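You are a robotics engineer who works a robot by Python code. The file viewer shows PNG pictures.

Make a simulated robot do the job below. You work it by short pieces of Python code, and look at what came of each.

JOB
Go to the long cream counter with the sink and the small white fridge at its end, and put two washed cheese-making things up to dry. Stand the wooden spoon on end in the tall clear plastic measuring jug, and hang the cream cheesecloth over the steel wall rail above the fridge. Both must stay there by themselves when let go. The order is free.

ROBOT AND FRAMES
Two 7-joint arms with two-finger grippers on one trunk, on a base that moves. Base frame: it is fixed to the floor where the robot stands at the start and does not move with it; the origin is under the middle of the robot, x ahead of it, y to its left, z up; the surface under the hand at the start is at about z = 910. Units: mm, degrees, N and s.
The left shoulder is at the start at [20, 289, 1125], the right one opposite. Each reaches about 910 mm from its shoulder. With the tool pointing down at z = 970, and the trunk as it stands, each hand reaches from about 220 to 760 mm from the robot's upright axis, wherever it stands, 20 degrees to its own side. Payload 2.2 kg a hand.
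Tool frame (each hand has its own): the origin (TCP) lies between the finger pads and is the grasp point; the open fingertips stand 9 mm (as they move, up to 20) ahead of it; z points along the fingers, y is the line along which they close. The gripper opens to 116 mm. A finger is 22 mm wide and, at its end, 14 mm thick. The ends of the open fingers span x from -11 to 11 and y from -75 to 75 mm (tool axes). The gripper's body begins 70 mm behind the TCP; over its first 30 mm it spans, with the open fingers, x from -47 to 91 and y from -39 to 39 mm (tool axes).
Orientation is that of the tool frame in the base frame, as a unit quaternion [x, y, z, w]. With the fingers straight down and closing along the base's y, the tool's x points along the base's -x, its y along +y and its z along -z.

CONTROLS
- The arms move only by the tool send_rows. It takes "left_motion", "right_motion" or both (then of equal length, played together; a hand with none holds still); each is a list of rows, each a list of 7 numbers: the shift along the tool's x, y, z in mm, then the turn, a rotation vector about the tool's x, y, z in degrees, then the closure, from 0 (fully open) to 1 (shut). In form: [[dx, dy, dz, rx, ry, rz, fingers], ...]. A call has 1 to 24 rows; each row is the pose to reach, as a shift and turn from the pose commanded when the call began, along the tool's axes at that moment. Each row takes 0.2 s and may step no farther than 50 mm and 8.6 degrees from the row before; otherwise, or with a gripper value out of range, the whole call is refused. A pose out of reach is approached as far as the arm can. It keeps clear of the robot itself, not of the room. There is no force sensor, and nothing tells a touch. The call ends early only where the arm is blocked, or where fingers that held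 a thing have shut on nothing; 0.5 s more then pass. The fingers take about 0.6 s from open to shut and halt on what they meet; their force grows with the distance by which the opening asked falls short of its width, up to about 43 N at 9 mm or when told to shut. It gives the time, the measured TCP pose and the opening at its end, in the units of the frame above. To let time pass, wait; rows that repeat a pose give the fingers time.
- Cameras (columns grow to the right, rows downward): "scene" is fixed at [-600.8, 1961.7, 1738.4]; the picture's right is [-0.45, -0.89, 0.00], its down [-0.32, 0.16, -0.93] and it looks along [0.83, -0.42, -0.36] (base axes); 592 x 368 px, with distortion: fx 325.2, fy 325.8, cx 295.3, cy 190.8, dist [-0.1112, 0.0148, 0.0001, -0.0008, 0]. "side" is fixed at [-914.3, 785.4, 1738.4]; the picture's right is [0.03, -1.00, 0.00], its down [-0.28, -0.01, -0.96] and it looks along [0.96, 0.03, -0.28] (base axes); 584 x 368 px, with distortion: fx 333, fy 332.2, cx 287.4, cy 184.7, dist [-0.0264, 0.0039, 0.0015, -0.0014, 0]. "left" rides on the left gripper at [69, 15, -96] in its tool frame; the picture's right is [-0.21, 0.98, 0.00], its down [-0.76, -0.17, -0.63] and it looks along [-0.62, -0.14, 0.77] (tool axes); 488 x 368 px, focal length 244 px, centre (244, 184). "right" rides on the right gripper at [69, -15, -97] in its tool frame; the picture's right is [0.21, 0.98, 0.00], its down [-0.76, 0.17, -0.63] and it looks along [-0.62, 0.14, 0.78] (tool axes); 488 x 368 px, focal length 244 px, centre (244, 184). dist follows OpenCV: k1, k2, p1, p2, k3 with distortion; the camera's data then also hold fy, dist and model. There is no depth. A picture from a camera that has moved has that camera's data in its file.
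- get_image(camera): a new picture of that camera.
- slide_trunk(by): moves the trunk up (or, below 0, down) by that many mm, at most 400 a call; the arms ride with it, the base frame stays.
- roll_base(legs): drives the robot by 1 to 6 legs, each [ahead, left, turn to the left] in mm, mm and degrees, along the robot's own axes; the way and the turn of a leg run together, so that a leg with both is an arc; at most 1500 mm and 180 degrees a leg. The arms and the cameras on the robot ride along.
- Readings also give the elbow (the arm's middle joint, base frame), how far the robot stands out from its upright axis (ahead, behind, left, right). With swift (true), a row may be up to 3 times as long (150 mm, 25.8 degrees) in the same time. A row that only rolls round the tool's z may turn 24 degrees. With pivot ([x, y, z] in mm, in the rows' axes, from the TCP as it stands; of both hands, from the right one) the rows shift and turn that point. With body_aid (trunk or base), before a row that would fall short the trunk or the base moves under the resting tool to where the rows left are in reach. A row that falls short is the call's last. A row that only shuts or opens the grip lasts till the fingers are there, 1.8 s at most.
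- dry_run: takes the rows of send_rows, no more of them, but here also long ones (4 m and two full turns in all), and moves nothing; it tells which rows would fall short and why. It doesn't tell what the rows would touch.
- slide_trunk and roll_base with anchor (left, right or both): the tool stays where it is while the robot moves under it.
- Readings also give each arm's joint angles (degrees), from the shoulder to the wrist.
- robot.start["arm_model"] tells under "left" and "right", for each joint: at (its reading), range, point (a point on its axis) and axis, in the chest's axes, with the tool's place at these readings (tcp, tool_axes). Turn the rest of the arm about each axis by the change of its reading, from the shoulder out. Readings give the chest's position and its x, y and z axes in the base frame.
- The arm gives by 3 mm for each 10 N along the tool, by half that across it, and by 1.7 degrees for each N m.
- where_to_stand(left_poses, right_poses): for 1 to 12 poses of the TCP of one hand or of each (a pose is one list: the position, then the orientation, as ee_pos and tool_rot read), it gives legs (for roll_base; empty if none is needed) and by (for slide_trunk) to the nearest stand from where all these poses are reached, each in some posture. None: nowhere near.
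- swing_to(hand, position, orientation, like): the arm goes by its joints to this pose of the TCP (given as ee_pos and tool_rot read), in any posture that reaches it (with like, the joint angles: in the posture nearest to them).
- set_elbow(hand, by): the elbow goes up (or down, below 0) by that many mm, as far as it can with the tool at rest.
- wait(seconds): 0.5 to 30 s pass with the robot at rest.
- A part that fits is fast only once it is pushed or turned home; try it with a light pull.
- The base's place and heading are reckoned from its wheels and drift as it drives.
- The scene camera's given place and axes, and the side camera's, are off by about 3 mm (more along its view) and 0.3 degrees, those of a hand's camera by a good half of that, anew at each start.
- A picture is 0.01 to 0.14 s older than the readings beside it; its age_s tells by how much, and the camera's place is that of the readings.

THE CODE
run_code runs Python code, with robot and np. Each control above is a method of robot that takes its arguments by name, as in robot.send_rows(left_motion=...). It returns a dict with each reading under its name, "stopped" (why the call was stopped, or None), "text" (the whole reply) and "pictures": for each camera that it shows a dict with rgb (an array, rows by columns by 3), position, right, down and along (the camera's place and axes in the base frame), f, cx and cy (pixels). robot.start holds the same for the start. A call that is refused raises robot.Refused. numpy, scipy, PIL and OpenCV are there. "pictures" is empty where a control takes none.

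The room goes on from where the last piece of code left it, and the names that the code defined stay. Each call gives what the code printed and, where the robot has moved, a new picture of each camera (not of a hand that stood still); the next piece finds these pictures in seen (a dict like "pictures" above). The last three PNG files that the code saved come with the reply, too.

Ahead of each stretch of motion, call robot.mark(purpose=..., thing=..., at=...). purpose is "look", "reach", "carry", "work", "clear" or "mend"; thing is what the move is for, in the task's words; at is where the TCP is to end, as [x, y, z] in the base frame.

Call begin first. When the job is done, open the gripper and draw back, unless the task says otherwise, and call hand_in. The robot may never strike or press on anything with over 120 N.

Request:
begin()

```text
The code runs in /workdir/runs/start0.
time: 0.0
left_ee_pos: [414.3, 284.8, 1141.3]
left_tool_rot: [0.0, 1.0, 0.0, 0.0]
left_gripper_width: 114.1
left_joint angles: [170.0, -19.4, -15.1, 110.7, 23.3, -66.0, -22.3]
left_elbow: [111.8, 174.6, 1459.2]
right_ee_pos: [397.7, -54.2, 1159.5]
right_tool_rot: [0.0, 1.0, 0.0, 0.0]
right_gripper_width: 114.7
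right_joint angles: [164.6, -2.2, 36.8, 98.6, -8.1, -67.7, 39.3]
right_elbow: [143.9, -254.6, 1467.5]
trunk travel left (down, up): [-268.0, 222.0]
robot x, y, heading: [-1.8, -1.8, 0.0]
stands out: [465.0, 275.0, 362.0, 354.0]
chest position: [4.0, 0.8, 1123.9]
chest axes: [[1.0, 0.0, -0.0029], [0.0, 1.0, -0.0005], [0.0029, 0.0005, 1.0]]
at 0 s; pictures: scene, right, left, side
```

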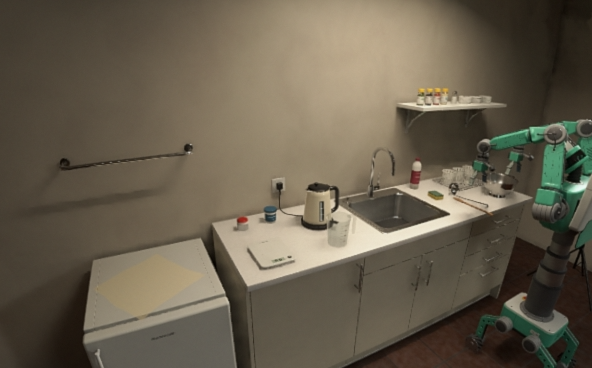

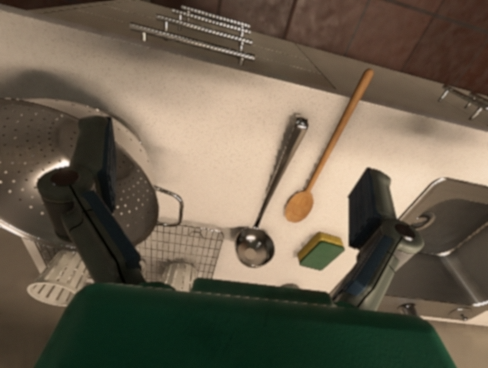

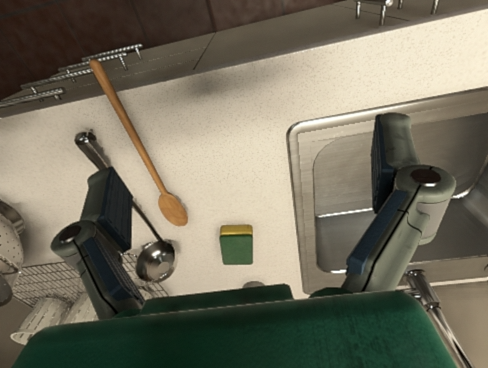

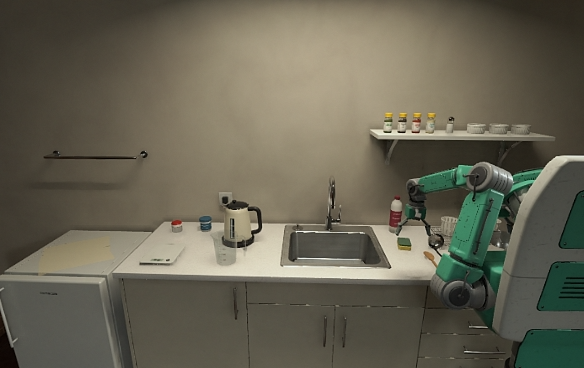

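```python
import cv2, json
from PIL import Image
from scipy.spatial.transform import Rotation as R
S=robot.start
print(S.keys())
P=S['pictures']
for k,v in P.items():
    print(k,{a:b for a,b in v.items() if a!='rgb'})
print(json.dumps(S['arm_model']))
def crop(pic,box,name,s=4):
    im=Image.fromarray(np.array(pic['rgb'],dtype=np.uint8)).crop(box)
    im=im.resize((im.width*s,im.height*s),Image.BICUBIC); im.save(name)
crop(P['scene'],(40,120,380,368),'a.png',4)
crop(P['side'],(0,130,300,330),'b.png',4)
crop(P['scene'],(380,70,592,368),'c.png',4)
```

```text
dict_keys(['stopped', 'text', 'time', 'left_ee_pos', 'left_tool_rot', 'left_gripper_width', 'left_joint angles', 'left_elbow', 'right_ee_pos', 'right_tool_rot', 'right_gripper_width', 'right_joint angles', 'right_elbow', 'trunk travel left (down, up)', 'robot x, y, heading', 'stands out', 'chest position', 'chest axes', 'pictures', 'arm_model'])
scene {'position': array([-600.8, 1961.7, 1738.4]), 'right': array([-0.4532, -0.8914,  0.    ]), 'down': array([-0.3221,  0.1637, -0.9325]), 'along': array([ 0.8312, -0.4226, -0.3613]), 'f': 325.2, 'cx': 295.3, 'cy': 190.8, 'fy': 325.8, 'dist': array([-1.112e-01,  1.480e-02,  1.000e-04, -8.000e-04,  0.000e+00]), 'model': 'radial', 'age_s': 0.08}
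right {'position': array([ 329. ,  -70.8, 1255.9]), 'right': array([-0.2152,  0.9766, -0.0011]), 'down': array([0.7571, 0.1676, 0.6313]), 'along': array([ 0.6167,  0.135 , -0.7755]), 'f': 244.3, 'cx': 244.0, 'cy': 184.0, 'age_s': 0.099}
left {'position': array([ 343.1,  300.8, 1237.4]), 'right': array([0.2148, 0.9766, 0.0012]), 'down': array([ 0.7563, -0.1671,  0.6325]), 'along': array([ 0.6179, -0.135 , -0.7746]), 'f': 244.3, 'cx': 244.0, 'cy': 184.0, 'age_s': 0.102}
side {'position': array([-914.3,  785.4, 1738.4]), 'right': array([ 0.0269, -0.9996,  0.    ]), 'down': array([-0.2788, -0.0075, -0.9603]), 'along': array([ 0.96  ,  0.0258, -0.2789]), 'f': 333.0, 'cx': 287.4, 'cy': 184.7, 'fy': 332.2, 'dist': array([-0.0264,  0.0039,  0.0015, -0.0014,  0.    ]), 'model': 'radial', 'age_s': 0.08}
{"left": {"at": [170.01, -19.42, -15.1, 110.69, 23.32, -66.01, -22.35], "range": [[-66.0, 170.0], [-23.0, 147.0], [-147.0, 147.0], [2.0, 144.0], [-164.0, 164.0], [-115.0, 115.0], [-172.0, 172.0]], "point": [[16.7, 215.1, 1.2], [16.7, 288.0, 1.2], [34.3, 251.7, 102.7], [105.5, 174.6, 337.0], [211.9, 204.9, 320.0], [405.4, 284.3, 228.1], [405.7, 284.3, 173.1]], "axis": [[0.0, -1.0, -0.0005], [-0.9853, -0.0001, 0.1706], [-0.1609, 0.3329, -0.9292], [-0.202, 0.9104, 0.3611], [-0.847, -0.3475, 0.4023], [0.3802, -0.9249, 0.0015], [-0.0049, -0.0004, 1.0]], "slides": [false, false, false, false, false, false, false], "tcp": [406.5, 284.4, 20.5], "tool_axes": [[-1.0, 0.0, -0.0049], [0.0, 1.0, 0.0004], [0.0049, 0.0004, -1.0]]}, "right": {"at": [164.56, -2.25, 36.78, 98.65, -8.1, -67.69, 39.26], "range": [[-66.0, 170.0], [-23.0, 147.0], [-147.0, 147.0], [2.0, 144.0], [-164.0, 164.0], [-115.0, 115.0], [-172.0, 172.0]], "point": [[16.7, -216.2, 1.0], [16.7, -289.1, 0.9], [45.5, -284.9, 106.2], [136.5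, -256.3, 344.5], [225.4, -189.3, 332.9], [389.5, -55.5, 247.1], [389.8, -55.4, 192.1]], "axis": [[0.0, -1.0, -0.0005], [0.9647, 0.0001, -0.2634], [0.2632, 0.0387, 0.964], [-0.5859, 0.8003, 0.1278], [0.7182, 0.5858, -0.3756], [0.6329, -0.7742, 0.0028], [0.0051, 0.0005, -1.0]], "slides": [false, false, false, false, false, false, false], "tcp": [390.6, -55.4, 39.4], "tool_axes": [[-1.0, 0.0, -0.0051], [0.0, 1.0, 0.0005], [0.0051, 0.0005, -1.0]]}}
at 0 s; pictures: a.png, b.png, c.png
```

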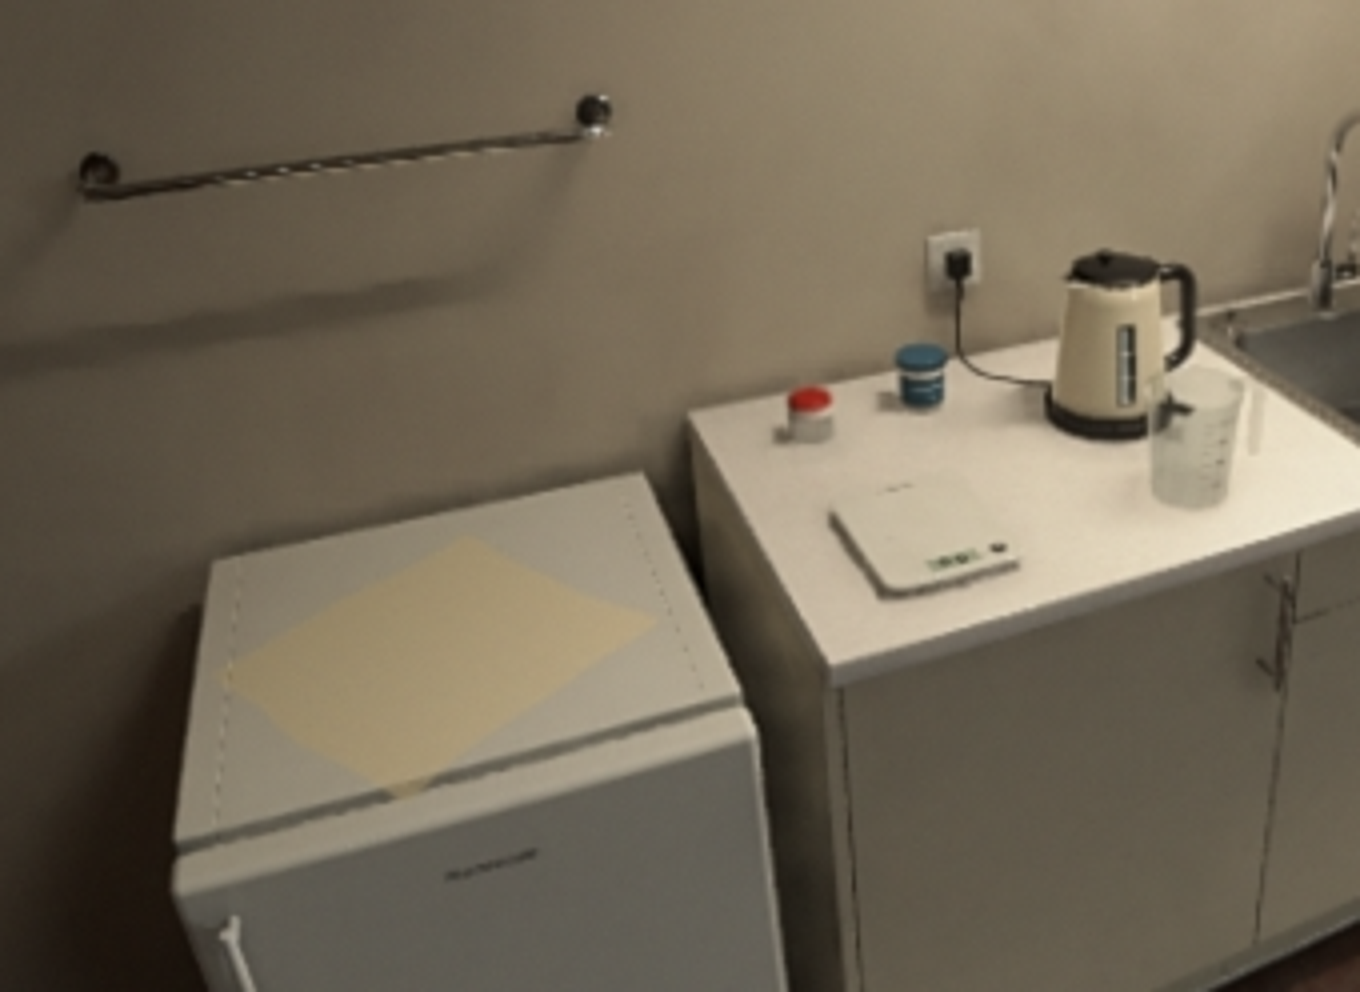

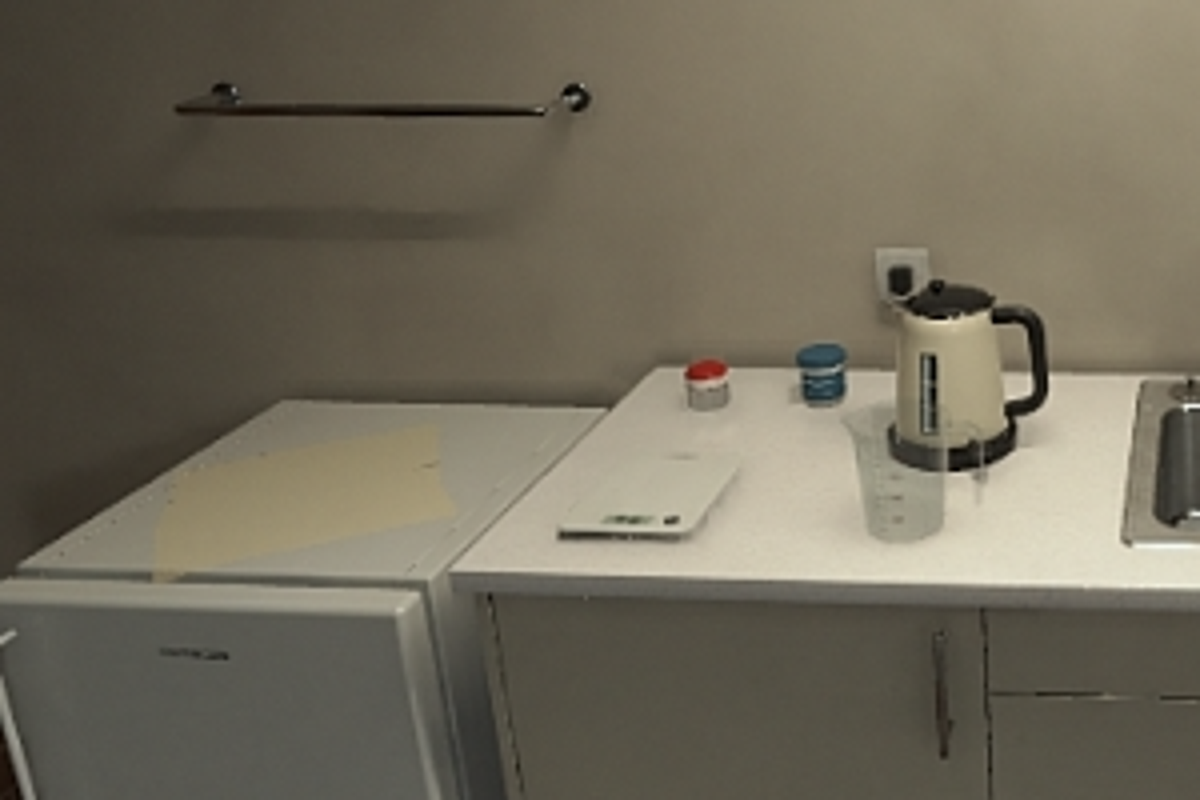

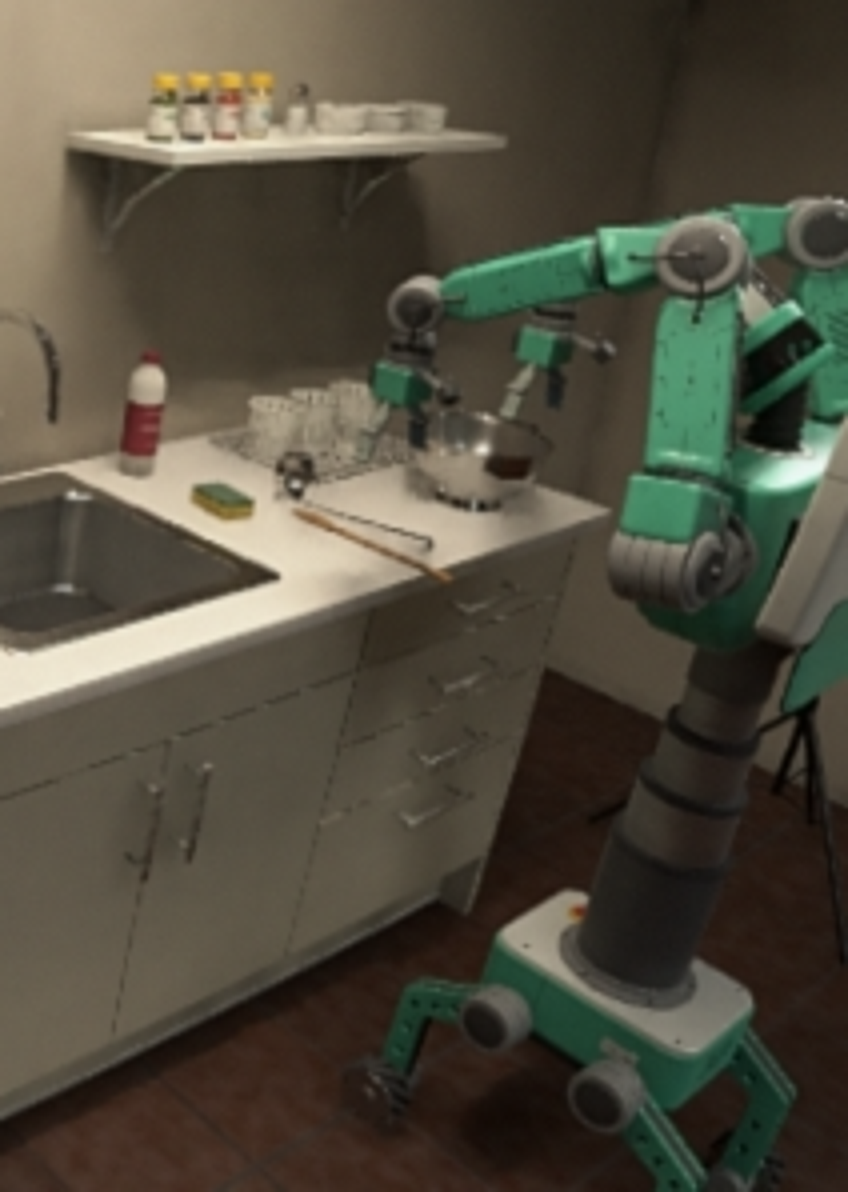

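```python
np.set_printoptions(precision=1,suppress=True)
def KD(p):
    K=np.array([[p['f'],0,p['cx']],[0,p.get('fy',p['f']),p['cy']],[0,0,1.]])
    return K,np.array(p.get('dist',np.zeros(5)),float)
def ray(p,uv):
    K,D=KD(p)
    n=cv2.undistortPointsIter(np.array([[uv]],float),K,D,None,None,(3,50,1e-9))[0,0]
    d=n[0]*np.array(p['right'])+n[1]*np.array(p['down'])+np.array(p['along'])
    return np.array(p['position'],float),d/np.linalg.norm(d)
def proj(p,X):
    K,D=KD(p)
    X=np.atleast_2d(np.array(X,float))-p['position']
    C=np.stack([X@p['right'],X@p['down'],X@p['along']],1)
    return cv2.projectPoints(C,np.zeros(3),np.zeros(3),K,D)[0][:,0]
def onz(p,uv,z):
    o,d=ray(p,uv); return o+d*(z-o[2])/d[2]
def onx(p,uv,x):
    o,d=ray(p,uv); return o+d*(x-o[0])/d[0]
def tri(*obs):
    A=np.zeros((3,3));b=np.zeros(3);rs=[]
    for p,uv in obs:
        o,d=ray(p,uv);M=np.eye(3)-np.outer(d,d);A+=M;b+=M@o;rs.append((o,M))
    X=np.linalg.solve(A,b)
    return X,np.array([np.linalg.norm(M@(X-o)) for o,M in rs])
sc,sd=P['scene'],P['side']
A=lambda x,y:(40+x/4-.5,120+y/4-.5)
B=lambda x,y:(x/4-.5,130+y/4-.5)
C=lambda x,y:(380+x/4-.5,70+y/4-.5)
for n,a,b in [('railL',(88,192),(178,108)),('railR',(597,130),(544,111)),('mountL',(99,170),(225,95)),('mountR',(594,110),(576,97)),
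 ('cnt front L',(832,668),(452,572)),('cnt back L',(689,412),(657,368)),
 ('fr backL',(213,561),(283,401)),('fr front L',(176,842),(18,569)),('fr frontR',(741,695),(430,580)),
 ('cloth far',(467,535),(438,424)),('cloth R',(659,621),(458,514)),('cloth near',(405,803),(155,586)),('cloth L',(214,677),(178,474)),
 ('jug bottom',(1190,487),(905,524)),('jug top',(1197,388),(900,425)),('red lid',(810,398),(707,369)),('kettle knob',(1105,256),(936,286))]:
    print(n,*tri((sc,A(*a)),(sd,B(*b))))
crop(P['left'],(40,30,300,300),'a.png',4)
crop(P['right'],(200,40,440,300),'b.png',4)
im=np.hstack([np.array(Image.fromarray(sc['rgb']).crop((310,195,370,255)).resize((720,720),Image.BICUBIC)),np.array(Image.fromarray(sd['rgb']).crop((198,215,258,275)).resize((720,720),Image.BICUBIC))])
Image.fromarray(np.clip((im.astype(float)-100)*2,0,255).astype(np.uint8)).save('c.png')
```

```text
railL [ 975.5 2284.  1356.3] [1.2 1.2]
railR [ 987.8 1733.7 1350. ] [1.2 1.2]
mountL [1083.9 2289.4 1354.5] [0.6 0.6]
mountR [1071.8 1722.6 1355.3] [1.6 1.6]
cnt front L [ 446.7 1646.7  905.2] [0.2 0.2]
cnt back L [1070.4 1641.5  909.7] [3.2 3.2]
fr backL [1056.1 2270.9  846. ] [0.1 0.1]
fr front L [ 534.5 2274.7  842.7] [0.2 0.2]
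fr frontR [ 523.1 1725.7  845. ] [1.1 1.1]
cloth far [ 973.7 1961.8  849.2] [1.9 1.9]
cloth R [ 686.2 1776.1  848.6] [0.1 0.1]
cloth near [ 502.1 2066.7  843.2] [0.3 0.3]
cloth L [ 792.4 2253.5  846.5] [0.4 0.4]
jug bottom [ 568.4 1132.4  914.4] [4. 4.]
jug top [ 567.2 1131.2 1050.8] [4.7 4.7]
red lid [ 930.2 1505.1  965.6] [1.2 1.2]
kettle knob [ 801.7 1126.1 1146.7] [2.1 2.1]
at 0 s; pictures: a.png, b.png, c.png
```

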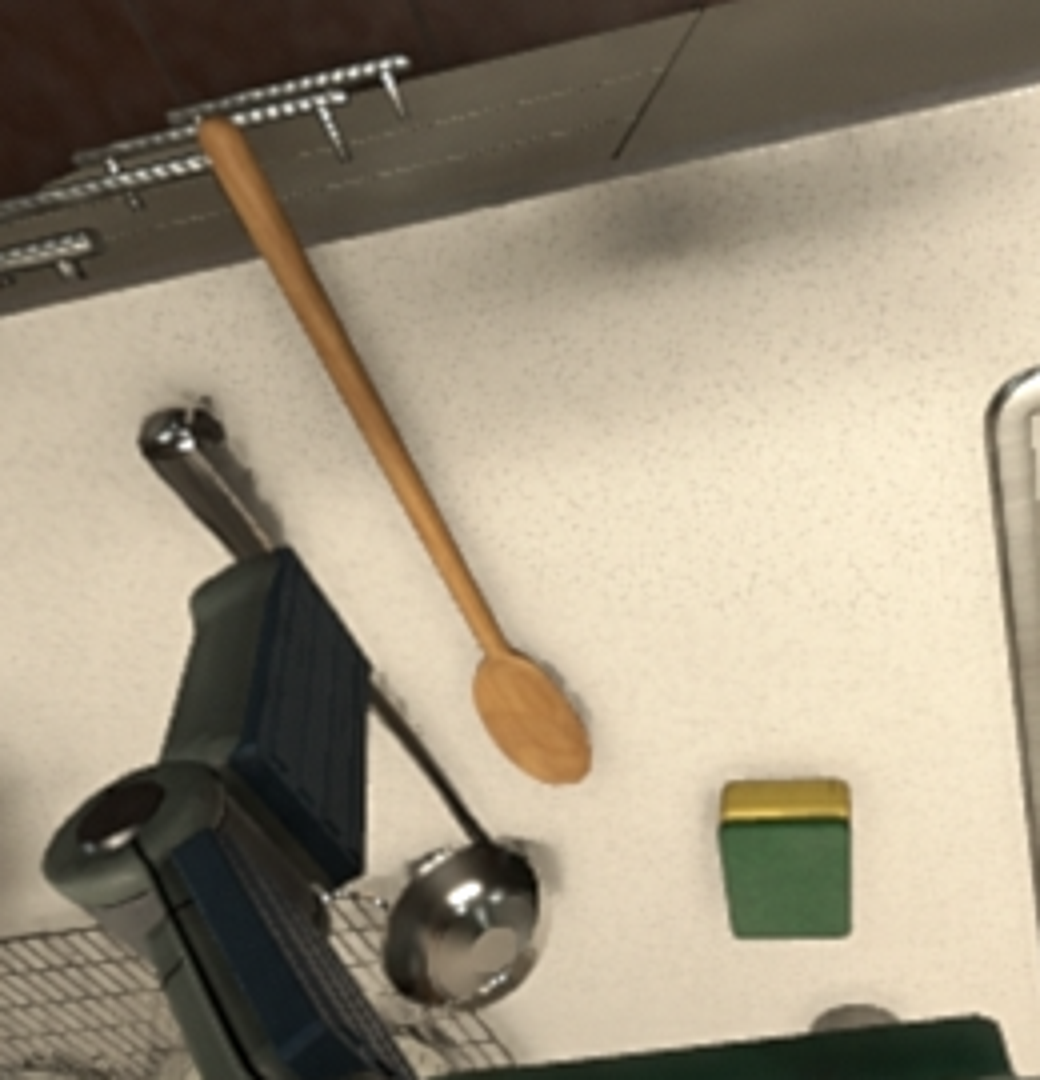

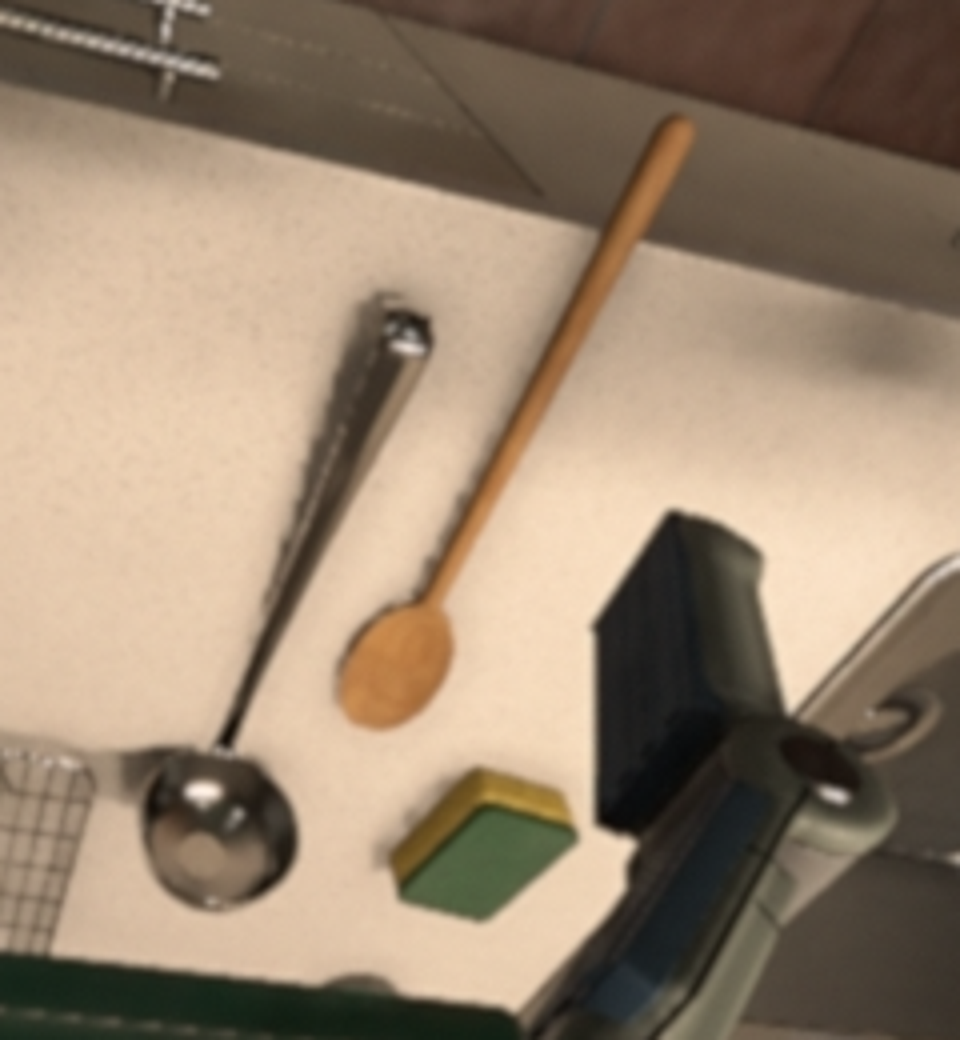

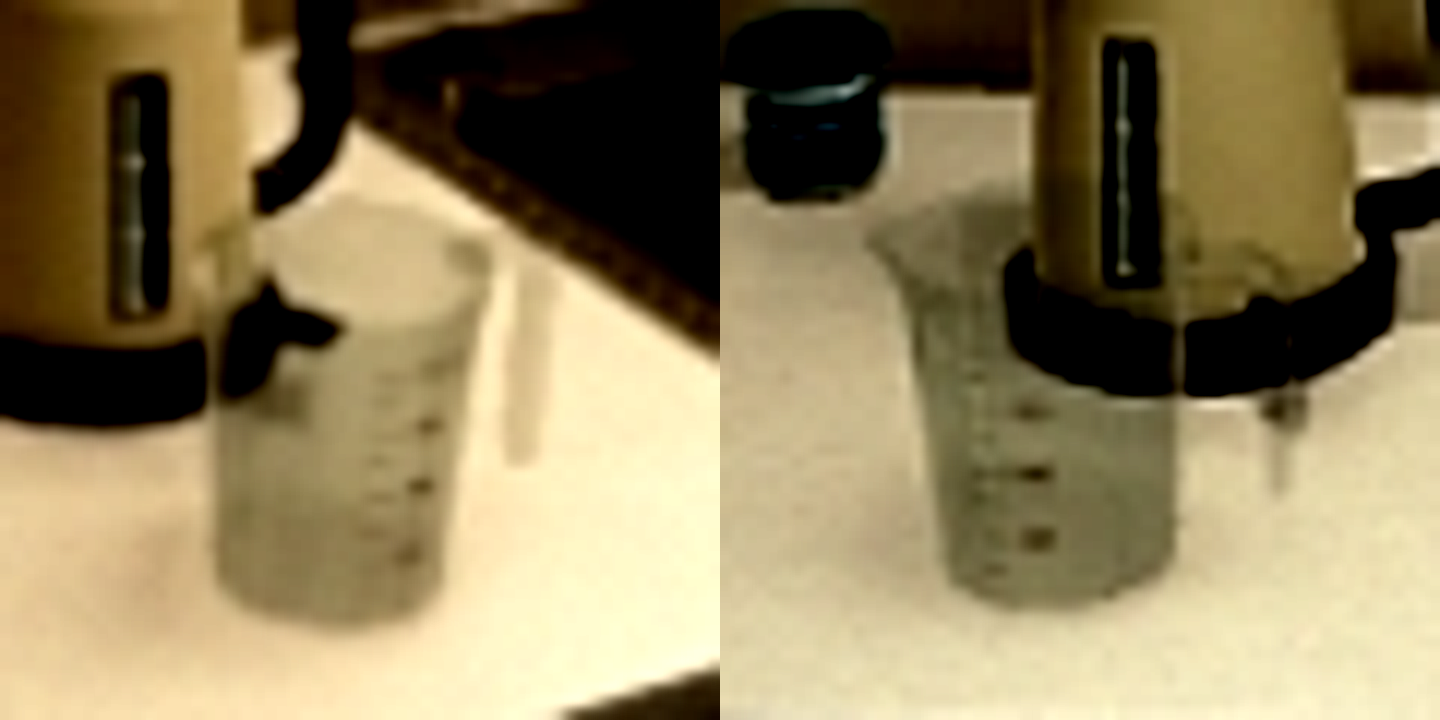

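```python
L=lambda x,y:(40+x/4-.5,30+y/4-.5)
Rr=lambda x,y:(200+x/4-.5,40+y/4-.5)
pl,pr=P['left'],P['right']
for n,a,b in [('handle end',(216,122),(683,116)),('neck',(499,652),(430,607)),('tip',(570,781),(367,727)),('bowl',(532,717),(397,665)),('ladle end',(178,432),(407,330)),('ladle neck',(485,842),(225,748))]:
    print(n,*tri((pl,L(*a)),(pr,Rr(*b))))
print(onz(pl,L(310,247),910),onz(pl,L(1000,92),910),onz(pr,Rr(600,228),910),onz(pr,Rr(0,87),910))
print('w',np.linalg.norm(onz(pl,L(265,262),920)-onz(pl,L(303,242),920)), np.linalg.norm(onz(pl,L(388,472),920)-onz(pl,L(413,460),920)),np.linalg.norm(onz(pl,L(485,735),920)-onz(pl,L(573,697),920)))
def overlay(p,box,s,polys):
    im=np.array(Image.fromarray(p['rgb']).crop(box).resize(((box[2]-box[0])*s,(box[3]-box[1])*s),Image.BICUBIC))
    for X in polys:
        u=(proj(p,X)+.5-np.array(box[:2]))*s
        for q in u: cv2.circle(im,(int(q[0]),int(q[1])),2,(255,0,0),-1)
    return im
def circ(c,r,n=40):
    t=np.linspace(0,2*np.pi,n,endpoint=False); return np.array(c)+np.stack([r*np.cos(t),r*np.sin(t),0*t],1)
polys=[circ((568,1131,910),48),circ((568,1131,1052),56)]
im=np.hstack([overlay(sc,(310,195,370,255),12,polys),overlay(sd,(198,215,258,275),12,polys)])
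Image.fromarray(np.clip((im.astype(float)-80)*1.7,0,255).astype(np.uint8)).save('c.png')
```

```text
handle end [374.6 107.9 913.2] [1.4 1.4]
neck [589.2 104.5 916.5] [1.2 1.2]
tip [673.9 103.8 916.4] [0.1 0.1]
bowl [628.6 103.1 916.5] [0.3 0.3]
ladle end [459.9  42.3 926.1] [0.9 0.9]
ladle neck [713.7  39.  910.6] [1.2 1.2]
[413.7 114.  910. ] [416.8 341.  910. ] [416.2 100.7 910. ] [ 416.2 -111.   910. ]
w 15.713673792331063 11.828624552588343 50.91984616921194
at 0 s; pictures: c.png
```

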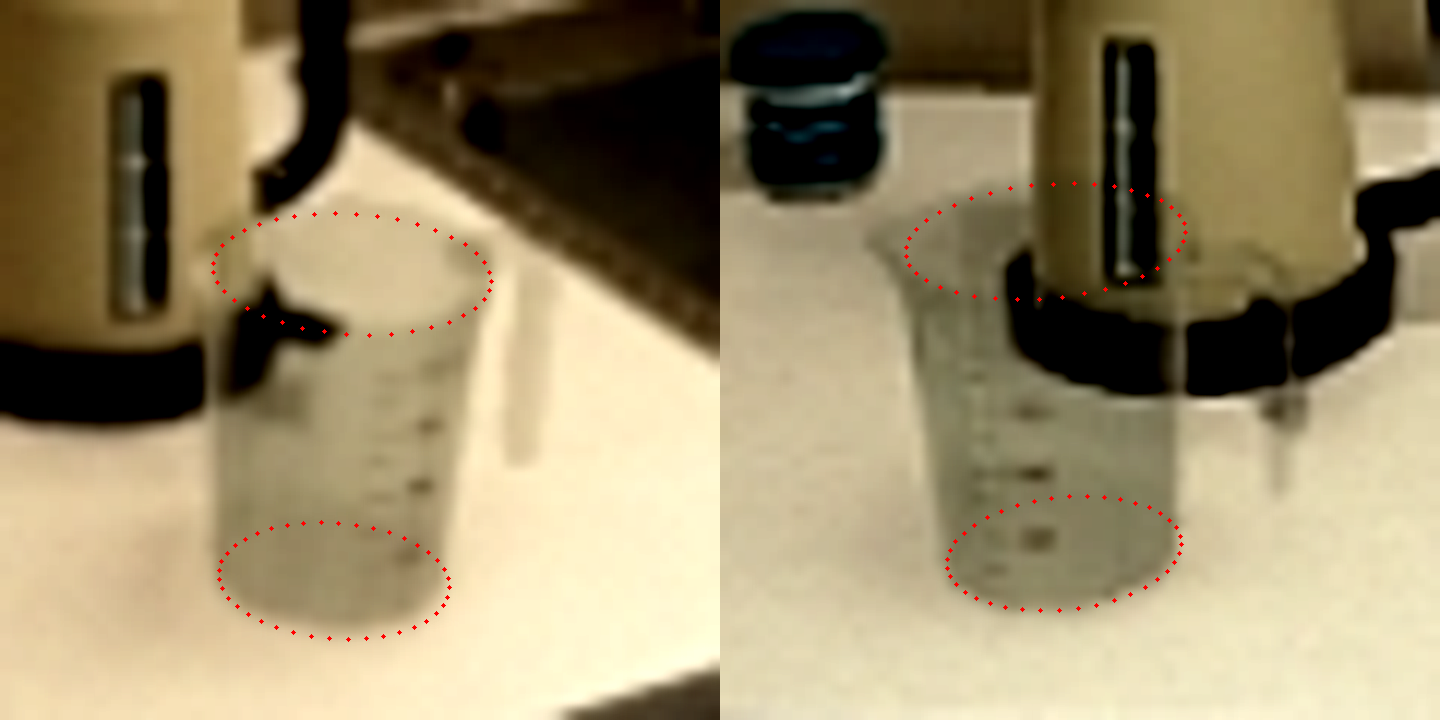

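```python
edge=np.array([[415,y,910] for y in np.linspace(-400,1645,50)])
sp=np.array([[374.6,107.9,915],[589,104.5,916.5],[674,103.8,916.4]])
tc=np.array([S['left_ee_pos'],S['right_ee_pos']])
Image.fromarray(overlay(sc,(200,130,560,320),4,[edge,sp,tc])).save('a.png')
Image.fromarray(overlay(sd,(100,160,460,320),4,[edge,sp,tc])).save('b.png')
for uv in [A(832,668),A(1100,585),A(1350,508),C(0,706),C(300,613),C(608,512)]: print(onz(sc,uv,910))
for uv in [B(452,572),B(800,581),B(1190,591)]: print(onz(sd,uv,910))
```

```text
[ 440.8 1648.4  910. ]
[ 446.5 1333.5  910. ]
[446.4 977.4 910. ]
[444.2 963.3 910. ]
[436.  405.3 910. ]
[ 425.1 -448.   910. ]
[ 438.5 1641.6  910. ]
[ 432.5 1227.6  910. ]
[423.8 777.4 910. ]
at 0 s; pictures: a.png, b.png
```

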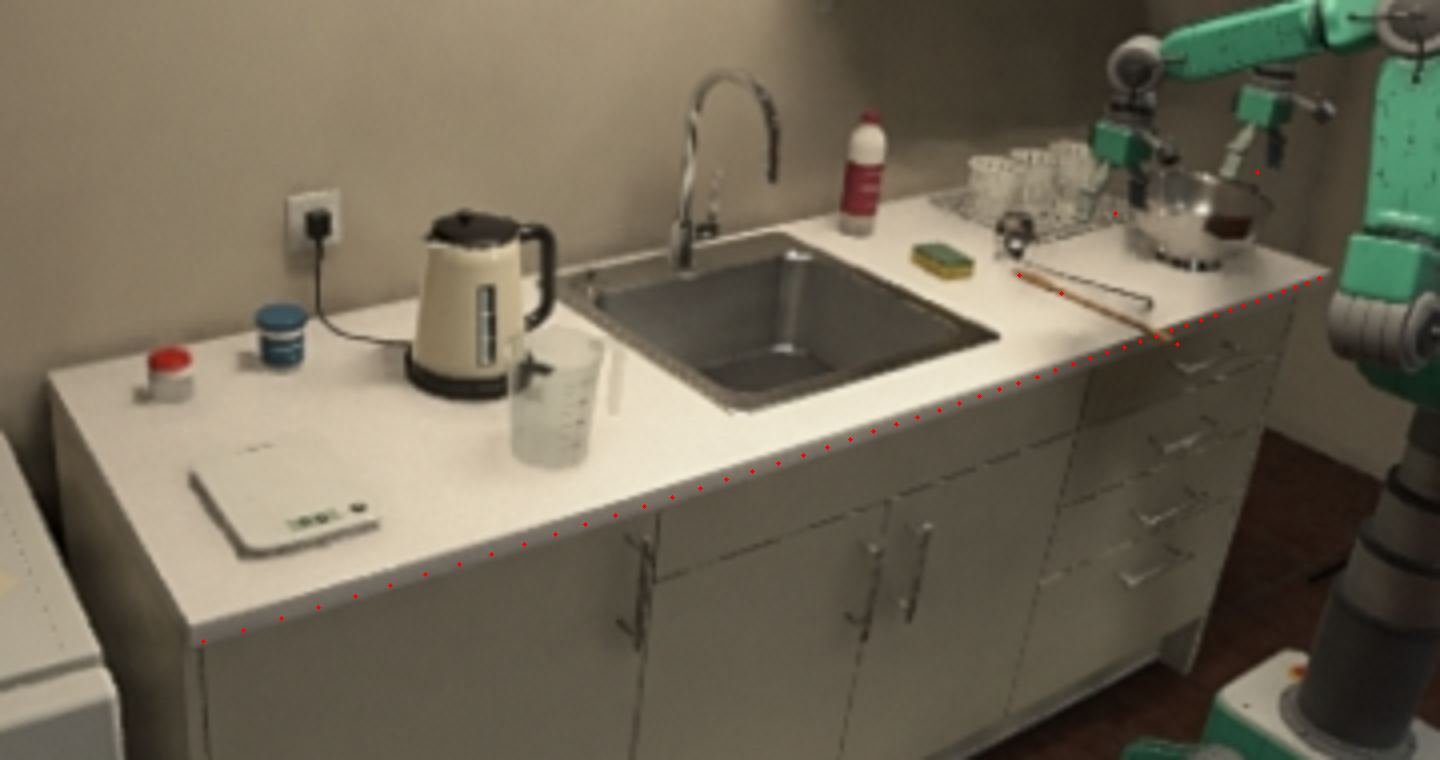

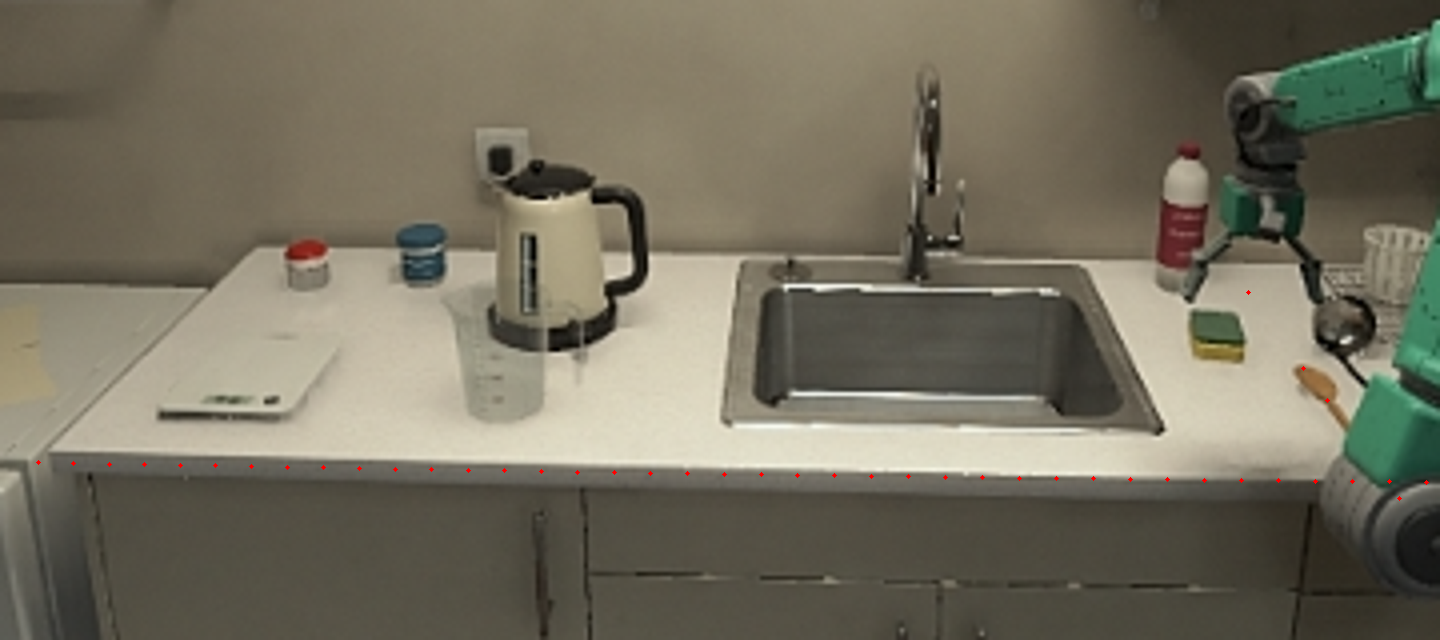

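```python
from scipy.optimize import least_squares
from scipy.ndimage import map_coordinates, gaussian_filter
def avgpic(cam,n=6):
    ps=[robot.get_image(camera=cam)['pictures'][cam] for _ in range(n)]
    p=dict(ps[-1]); p['rgb']=np.mean([q['rgb'].astype(float) for q in ps],0).round().astype(np.uint8); return p
sc=avgpic('scene'); sd=avgpic('side')
def edgepts(p,a,b,n=10,w=2.5,sign=0):
    g=gaussian_filter(p['rgb'].astype(float).mean(2),0.6)
    a=np.array(a,float);b=np.array(b,float);t=(b-a)/np.linalg.norm(b-a);nn=np.array([-t[1],t[0]])
    out=[];s=np.arange(-w,w+.01,.1)
    for f in np.linspace(0.05,0.95,n):
        c=a+(b-a)*f
        pr_=np.mean([map_coordinates(g,[(c+k*t)[1]+s*nn[1],(c+k*t)[0]+s*nn[0]],order=3) for k in (-2,-1,0,1,2)],0)
        d=np.gradient(pr_); d=np.abs(d) if sign==0 else d*sign
        out.append(c+nn*s[np.argmax(d)])
    return np.array(out)
cams={'sc':sc,'sd':sd,'l':pl,'r':pr}
lines=[ # cam, pts, key
('sc',edgepts(sc,A(832,668),A(1350,508),sign=-1),'front'),('sc',edgepts(sc,C(0,706),C(400,580),sign=-1),'front'),('sc',edgepts(sc,C(470,557),C(600,515),4,sign=-1),'front'),
('sd',edgepts(sd,B(452,572),(420,279.5),20,sign=-1),'front'),
('l',edgepts(pl,L(330,243),L(1000,92),sign=1),'front'),('l',edgepts(pl,L(0,315),L(240,262),4,sign=1),'front'),('r',edgepts(pr,Rr(0,87),Rr(580,224),sign=1),'front'),('r',edgepts(pr,Rr(660,245),Rr(950,315),5,sign=1),'front'),
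('sc',edgepts(sc,A(689,412),A(832,668),8),'left'),('sd',edgepts(sd,B(657,368),B(452,572),8),'left'),
('sc',edgepts(sc,A(689,412),A(785,393),4,sign=1),'back'),('sc',edgepts(sc,A(970,355),A(1055,338),4,sign=1),'back'),('sd',edgepts(sd,B(735,369),B(795,370),3,sign=1),'back'),('sd',edgepts(sd,B(1055,374),B(1190,376),5,sign=1),'back'),
('sc',edgepts(sc,A(213,561),A(641,472),8,sign=1),'fback'),('sd',edgepts(sd,B(283,401),B(605,408),8,sign=1),'fback'),
('sc',edgepts(sc,A(213,561),A(176,842),8),'fleft'),('sd',edgepts(sd,B(283,401),B(18,569),8),'fleft')]
O=lambda x,y:(100+x/4-.5,160+y/4-.5)
pts={'hend':[('l',L(216,122)),('r',Rr(683,116)),('sc',C(452,580))],
'tip':[('l',L(570,781)),('r',Rr(367,727)),('sc',C(293,511)),('sd',O(1298,365))],
'neck':[('l',L(499,652)),('r',Rr(430,607)),('sd',O(1330,401))],
'railL':[('sc',A(84,193)),('sd',B(176,108))],'railR':[('sc',A(603,130)),('sd',B(546,111))],'mL':[('sc',A(99,170)),('sd',B(225,96))],'mR':[('sc',A(594,110)),('sd',B(576,97))],
'far':[('sc',A(467,535)),('sd',B(438,424))],'R':[('sc',A(659,621)),('sd',B(458,514))],'near':[('sc',A(405,803)),('sd',B(155,586))],'L':[('sc',A(214,677)),('sd',B(178,474))],
'red':[('sc',A(810,398)),('sd',B(707,369))],'knob':[('sc',A(1105,256)),('sd',B(936,286))]}
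def adj(p,v):
    q=dict(p);M=R.from_rotvec(np.radians(v[:3]))
    for k in('right','down','along'): q[k]=M.apply(np.array(p[k]))
    q['position']=p['position']+v[3:6]; return q
def res(v):
    cs={k:adj(cams[k],v[6*i:6*i+6]) for i,k in enumerate(cams)}
    xe,yl,xb,zc,xfb,yfl,zf,yaw=v[24:32]
    Z=R.from_euler('z',yaw,degrees=True)
    Ls={'front':([xe,0,zc],[0,1,0]),'left':([0,yl,zc],[1,0,0]),'back':([xb,0,zc],[0,1,0]),'fback':([xfb,0,zf],[0,1,0]),'fleft':([0,yfl,zf],[1,0,0])}
    r=[(zc-910)/1.5,yaw/0.5]
    for i,k in enumerate(cams):
        s=1 if i<2 else .6
        r+=list(v[6*i:6*i+3]/(.25*s))+list(v[6*i+3:6*i+6]/(3*s))
    for c,ps,k in lines:
        a,t=Z.apply(np.array(Ls[k],float));p=cs[c];n=np.cross(a-p['position'],t);n/=np.linalg.norm(n)
        r+=[ray(p,u)[1]@n*p['f']/0.5 for u in ps]
    for k,ob in pts.items():
        X,_=tri(*[(cs[c],u) for c,u in ob])
        for c,u in ob: r+=list((proj(cs[c],X)[0]-u)/0.6)
    return np.array(r)
v0=np.r_[np.zeros(24),415,1645,1060,910,1050,2272,850,0]
sol=least_squares(res,v0,loss='soft_l1',diff_step=None,x_scale='jac',jac='3-point')
v=sol.x
with np.printoptions(precision=2): print(v[:24].reshape(4,6),v[24:],np.std(sol.fun))
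ADJ={'scene':v[:6],'side':v[6:12]}
cs={k:adj(cams[k],v[6*i:6*i+6]) for i,k in enumerate(cams)}
W={}
for k,ob in pts.items():
    W[k]=tri(*[(cs[c],u) for c,u in ob])[0]; print(k,W[k])
sc2,sd2=cs['sc'],cs['sd']
J1=lambda x,y:(310+x/12-.5,195+y/12-.5);J2=lambda x,y:(198+(x-720)/12-.5,215+y/12-.5)
print('jug',tri((sc2,J1(330,573)),(sd2,J2(1060,555))),tri((sc2,J1(350,265)),(sd2,J2(1042,243))))
print('door',tri((sc2,A(755,735)),(sd2,B(400,614))), onz(sc2,A(178,895),848))
print('wheel',onz(sc2,C(378,1093),60))
```

```text
[[-0.    0.19 -0.15 -0.29 -0.88 -0.86]
 [-0.09  0.05  0.09 -0.7   0.16  0.35]
 [-0.01 -0.04  0.04  1.73 -0.14  0.39]
 [ 0.04 -0.   -0.01 -1.04  0.39  0.66]] [ 415.   1652.43 1042.04  909.37 1010.82 2275.82  848.78   -0.68] 0.3461330185147134
hend [375.1 108.4 914.8]
tip [675.8 106.7 917.8]
neck [588.9 104.4 917.3]
railL [ 959.8 2279.9 1354.4]
railR [ 967.  1724.2 1349.4]
mL [1065.2 2280.5 1352.3]
mR [1056.3 1719.2 1353.6]
far [ 959.1 1956.7  850.7]
R [ 675.3 1772.8  849.6]
near [ 492.7 2062.3  844.1]
L [ 779.2 2246.7  848.1]
red [ 916.8 1503.   966.3]
knob [ 789.8 1126.2 1146.6]
jug (array([ 558.6, 1132.3,  911.7]), array([0.2, 0.2])) (array([ 557.5, 1132.1, 1053.7]), array([0.4, 0.4]))
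door (array([ 452.7, 1726.4,  838.4]), array([0.2, 0.2])) [ 446.8 2261.1  848. ]
wheel [212.7 204.6  60. ]
at 0 s; pictures: none, as the robot has not moved
```

```python
from scipy.spatial.transform import Slerp, RotationSpline
from scipy.interpolate import PchipInterpolator, CubicSpline
ST=S
DOWN=R.from_quat([0,1,0,0])
def Ry(a): return R.from_euler('y',a,degrees=True)
def Rz(a): return R.from_euler('z',a,degrees=True)
def Rx(a): return R.from_euler('x',a,degrees=True)
def pitch(al): return Ry(-(90-al))*DOWN   # al = tilt below the horizontal, 90 = straight down
def pose(h): return np.array(ST[h+'_ee_pos'],float),R.from_quat(ST[h+'_tool_rot'])
GR={'left':0.,'right':0.}
def g_of(w): return float(np.clip(1-w/116.,0,1))
def path(h,wps,n,ease=True,start=None):
    # wps: [(u,pos,rot,grip)], u in (0,1]
    p0,r0=start or pose(h)
    us=[0]+[w[0] for w in wps]
    ps=np.array([p0]+[np.array(w[1],float) for w in wps]); gs=[GR[h]]+[w[3] for w in wps]
    rv=np.array([np.zeros(3)]+[(w[2]*r0.inv()).as_rotvec() for w in wps])
    t=np.arange(1,n+1)/n
    u=0.4*t+0.6*(1-np.cos(np.pi*t))/2 if ease else t
    fp,fr=PchipInterpolator(us,ps),PchipInterpolator(us,rv)
    return [(fp(x),R.from_rotvec(fr(x))*r0,float(np.interp(x,us,gs))) for x in np.clip(u,0,1)]
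def torows(h,pp):
    p0,r0=pose(h)
    return [list(map(float,np.r_[r0.inv().apply(p-p0),np.degrees((r0.inv()*r).as_rotvec()),g])) for p,r,g in pp]
def steps(h,pp):
    q=[pose(h)]+[(p,r) for p,r,g in pp]
    return max(np.linalg.norm(a[0]-b[0]) for a,b in zip(q,q[1:])),max(np.degrees((a[1].inv()*b[1]).magnitude()) for a,b in zip(q,q[1:]))
def dry(**k):
    for h,pp in k.items(): print(h,'max step',steps(h,pp))
    print(robot.dry_run(**{h+'_motion':torows(h,pp) for h,pp in k.items()})['text'])
def upd(r,show=True):
    global ST
    ST=r
    if show: print(r['text'])
    return r
def go(show=True,**k):
    r=robot.send_rows(**{h+'_motion':torows(h,pp) for h,pp in k.items()})
    for h,pp in k.items(): GR[h]=pp[-1][2]
    return upd(r,show)
def P7(p,r): return list(map(float,np.r_[p,r.as_quat()]))
for al in (35,45):
    Rg=pitch(al); tz=Rg.apply([0,0,1]); G=np.array([396,108,917.])-8*tz
    pp=path('right',[(0.5,G-60*tz,Rg,.5),(0.6,G,Rg,.5),(1,[470,-100,1160],pitch(al+70),1)],24,ease=False)
    print(al); dry(right=pp)
```

```text
35
right max step (np.float64(64.42589947743444), np.float64(12.653446903935185))
every row is in reach
45
right max step (np.float64(66.03517812371156), np.float64(12.653446903935187))
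every row is in reach
at 0 s; pictures: scene, side
```

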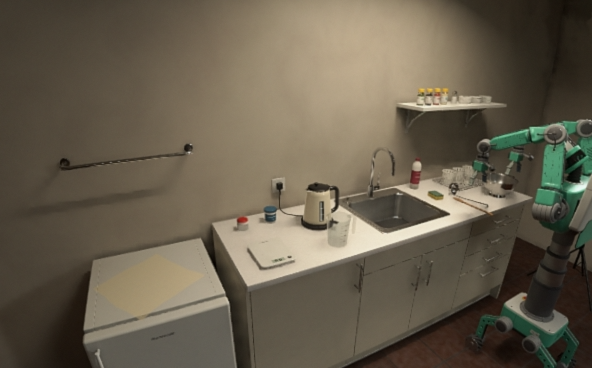

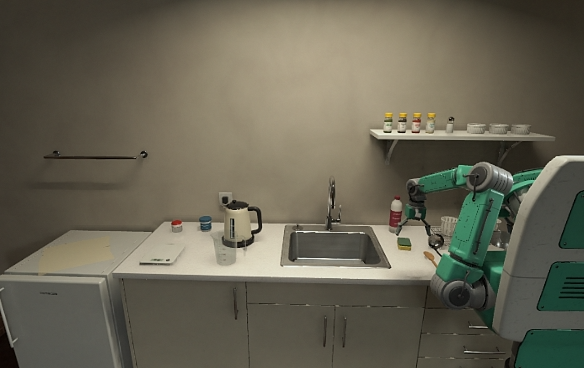

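```python
al=40
Rg=pitch(al); tz=Rg.apply([0,0,1]); G=np.array([396,108,917.])-8*tz
pp=path('right',[(0.3,G-60*tz,Rg,.5),(0.35,G,Rg,.5),(.7,[515,-198,1160],pitch(120),1),(1,[450,-198,1170-222],pitch(102),1)],24,ease=False)
dry(right=pp)
AM=S['arm_model']
def fk(h,q):
    m=AM[h];T=np.eye(4);pts_=[]
    for i in range(7):
        p=np.array(m['point'][i]);Rm=R.from_rotvec(np.radians(q[i]-m['at'][i])*np.array(m['axis'][i])).as_matrix()
        pts_.append(T[:3,:3]@p+T[:3,3])
        E=np.eye(4);E[:3,:3]=Rm;E[:3,3]=p-Rm@p;T=T@E
    return T[:3,:3]@np.array(m['tcp'])+T[:3,3],R.from_matrix(T[:3,:3]@np.array(m['tool_axes']).T),np.array(pts_)
def ik(h,p,r,q0):
    rg=np.array(AM[h]['range'])
    def f(q):
        a,b,_=fk(h,q); return np.r_[a-p,np.degrees((b*r.inv()).as_rotvec())*3,(q-q0)*0.02]
    s=least_squares(f,np.clip(q0,rg[:,0]+.1,rg[:,1]-.1),bounds=(rg[:,0],rg[:,1]))
    return s.x,np.linalg.norm(s.fun[:6])
ch=np.array([4,0,1124+222.])
for h,sg in(('left',1),('right',-1)):
  for camout in (1,-1):
    q=np.array(AM[h]['at']);print(h,camout)
    for nm,p,r in [('grasp',np.array([500,0,870])+sg*122*np.array([-.535,.845,0]),Rz(32.5)*Rz(-90*sg*camout)*DOWN),('lift',np.array([550,sg*122,1250]),Ry(-40)*Rz(-90*sg*camout)*DOWN),('over',np.array([840,sg*122,1600]),Ry(-90)*Rz(-90*sg*camout)*DOWN),('rel',np.array([760,sg*122,1340]),Ry(-60)*Rz(-90*sg*camout)*DOWN)]:
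        q,e=ik(h,p-ch,r,q);print(' ',nm,q,round(e,1),fk(h,q)[2][3]+ch)
```

```text
right max step (np.float64(70.81234564360746), np.float64(14.210128495842781))
every row is in reach
left 1
  grasp [104.6 -23.    6.4  93.   -2.3 -10.6 -31.4] 0.0 [ 351.4  142.7 1402.2]
  lift [157.6 -22.8  12.  114.1 -17.7  -1.4 -46.7] 0.0 [ 175.1  141.1 1644. ]
  over [130.  -20.9 -19.2  38.  -22.1  -6.9 -40.1] 0.0 [ 302.4  167.7 1546.4]
  rel [137.5 -22.9  -3.5  75.6 -23.9  -3.3 -43.1] 0.0 [ 270.3  148.3 1574.5]
left -1
  grasp [104.6 -23.    6.3  93.   -1.7 -10.6 148. ] 0.2 [ 351.4  142.7 1402.1]
  lift [157.6 -22.8  12.  114.1 -17.1  -1.4 132.7] 0.0 [ 175.1  141.  1643.9]
  over [130.  -21.  -19.3  37.9 -21.4  -7.  139.4] 0.0 [ 302.4  167.5 1546.2]
  rel [137.5 -22.9  -3.5  75.6 -23.2  -3.3 136.4] 0.0 [ 270.3  148.1 1574.5]
right 1
  grasp [ 89.3  -2.6  31.3  60.9 -51.9 -41.4 -76.4] 0.0 [ 383.3 -256.4 1317. ]
  lift [ 133.9   18.9   48.9  114.1 -104.5  -52.4    8.6] 0.0 [ 287.9 -385.  1576.9]
  over [ 125.2   -1.3   45.8   37.8 -114.   -28.   -12.8] 0.0 [ 329.6 -258.4 1539.5]
  rel [ 126.7    7.8   42.2   75.6 -108.9  -37.7   -2.6] 0.0 [ 325.3 -317.9 1546.5]
right -1
  grasp [ 94.  -17.2   4.3  60.9  -5.6 -33.3  79.6] 0.0 [ 369.1 -179.5 1341.4]
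  lift [157.7 -23.   11.9 114.   -5.7  -1.4 121.4] 0.4 [ 174.5 -141.1 1643.4]
  over [128.1  -4.9  31.9  37.8  76.5  23.3  -9. ] 0.2 [ 320.8 -241.6 1549.8]
  rel [131.7   0.9  30.1  75.5  78.7  28.9   1.7] 0.0 [ 309.8 -279.5 1570. ]
at 0 s; pictures: scene, side
```

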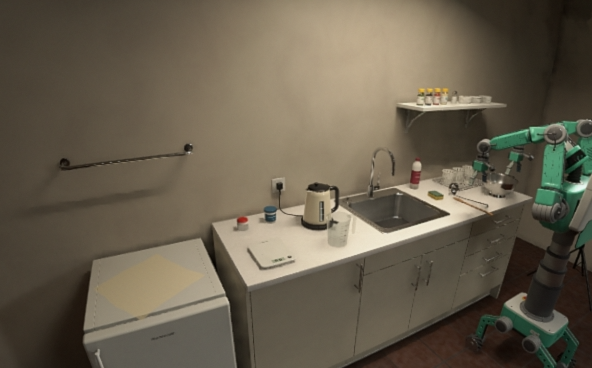

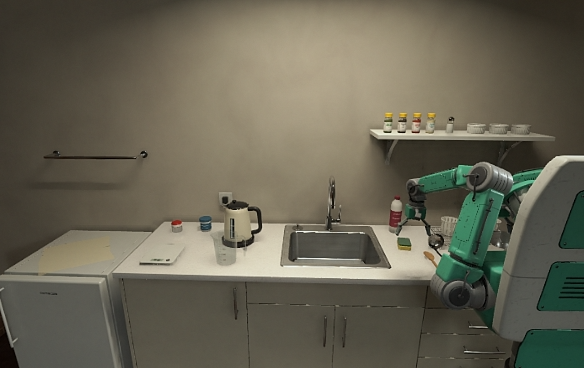

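```python
robot.mark(purpose='reach',thing='wooden spoon',at=list(map(float,G)))
pp=path('right',[(1,G-55*tz,Rg,g_of(50))],11)
print(steps('right',pp))
r=go(right=pp)
```

```text
(np.float64(32.12299286276706), np.float64(6.087626966380372))
time: 4.9
left_ee_pos: [412.9, 286.1, 1141.0]
left_tool_rot: [0.0, 1.0, -0.001, 0.0]
left_gripper_width: 114.1
left_joint angles: [170.1, -19.5, -15.1, 110.6, 23.3, -66.2, -22.3]
left_elbow: [111.1, 173.4, 1460.2]
right_ee_pos: [346.0, 106.5, 960.4]
right_tool_rot: [0.0, 0.906, -0.001, 0.424]
right_gripper_width: 48.6
right_joint angles: [119.5, -18.7, 72.2, 115.6, -112.2, -89.2, 137.8]
right_elbow: [316.8, -145.2, 1280.0]
right joints allow a turn about the tool's z of: [50.0, -10.0]
trunk travel left (down, up): [-268.0, 222.0]
robot x, y, heading: [-1.8, -1.9, 0.0]
stands out: [465.0, 275.0, 364.0, 360.0]
chest position: [4.3, 2.8, 1122.1]
chest axes: [[1.0, 0.0, -0.003], [0.0, 1.0, -0.0016], [0.003, 0.0016, 1.0]]
at 5 s; pictures: scene, right, side
```

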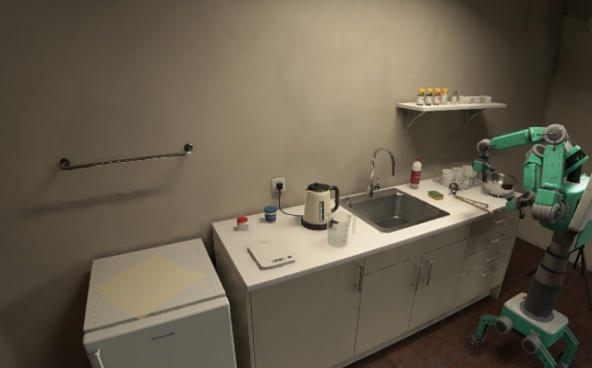

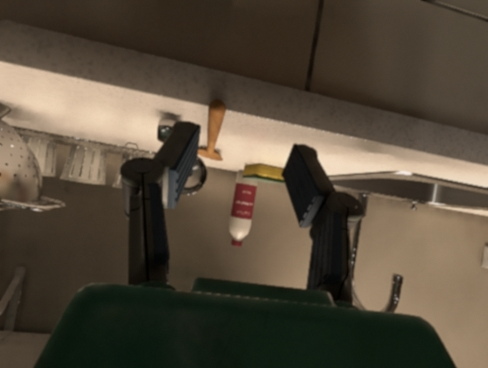

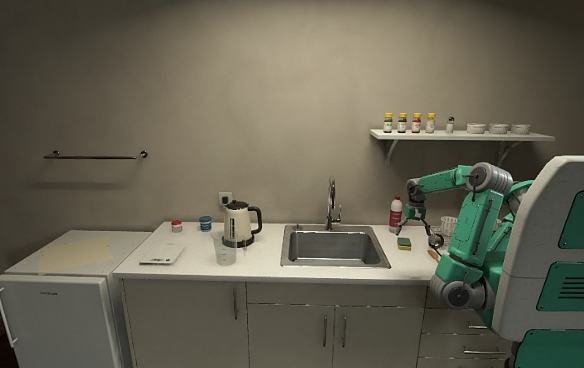

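```python
p1=seen['right']
pp_,rr_=pose('right')
tips=[pp_+rr_.apply([x,y,z]) for x in(-11,11) for y in(-24.3,24.3) for z in (0,10,20)]
Image.fromarray(overlay(p1,(140,70,340,230),6,[sp,np.array(tips),np.array([[416,y,910] for y in range(0,200,10)])])).save('a.png')
print(tri((p1,(217.5,107)),(pl,L(219,135)),(pr,Rr(678,127))))
```

```text
(array([377.6,  98.8, 918.4]), array([13.4,  9.5,  5.9]))
at 5 s; pictures: a.png
```

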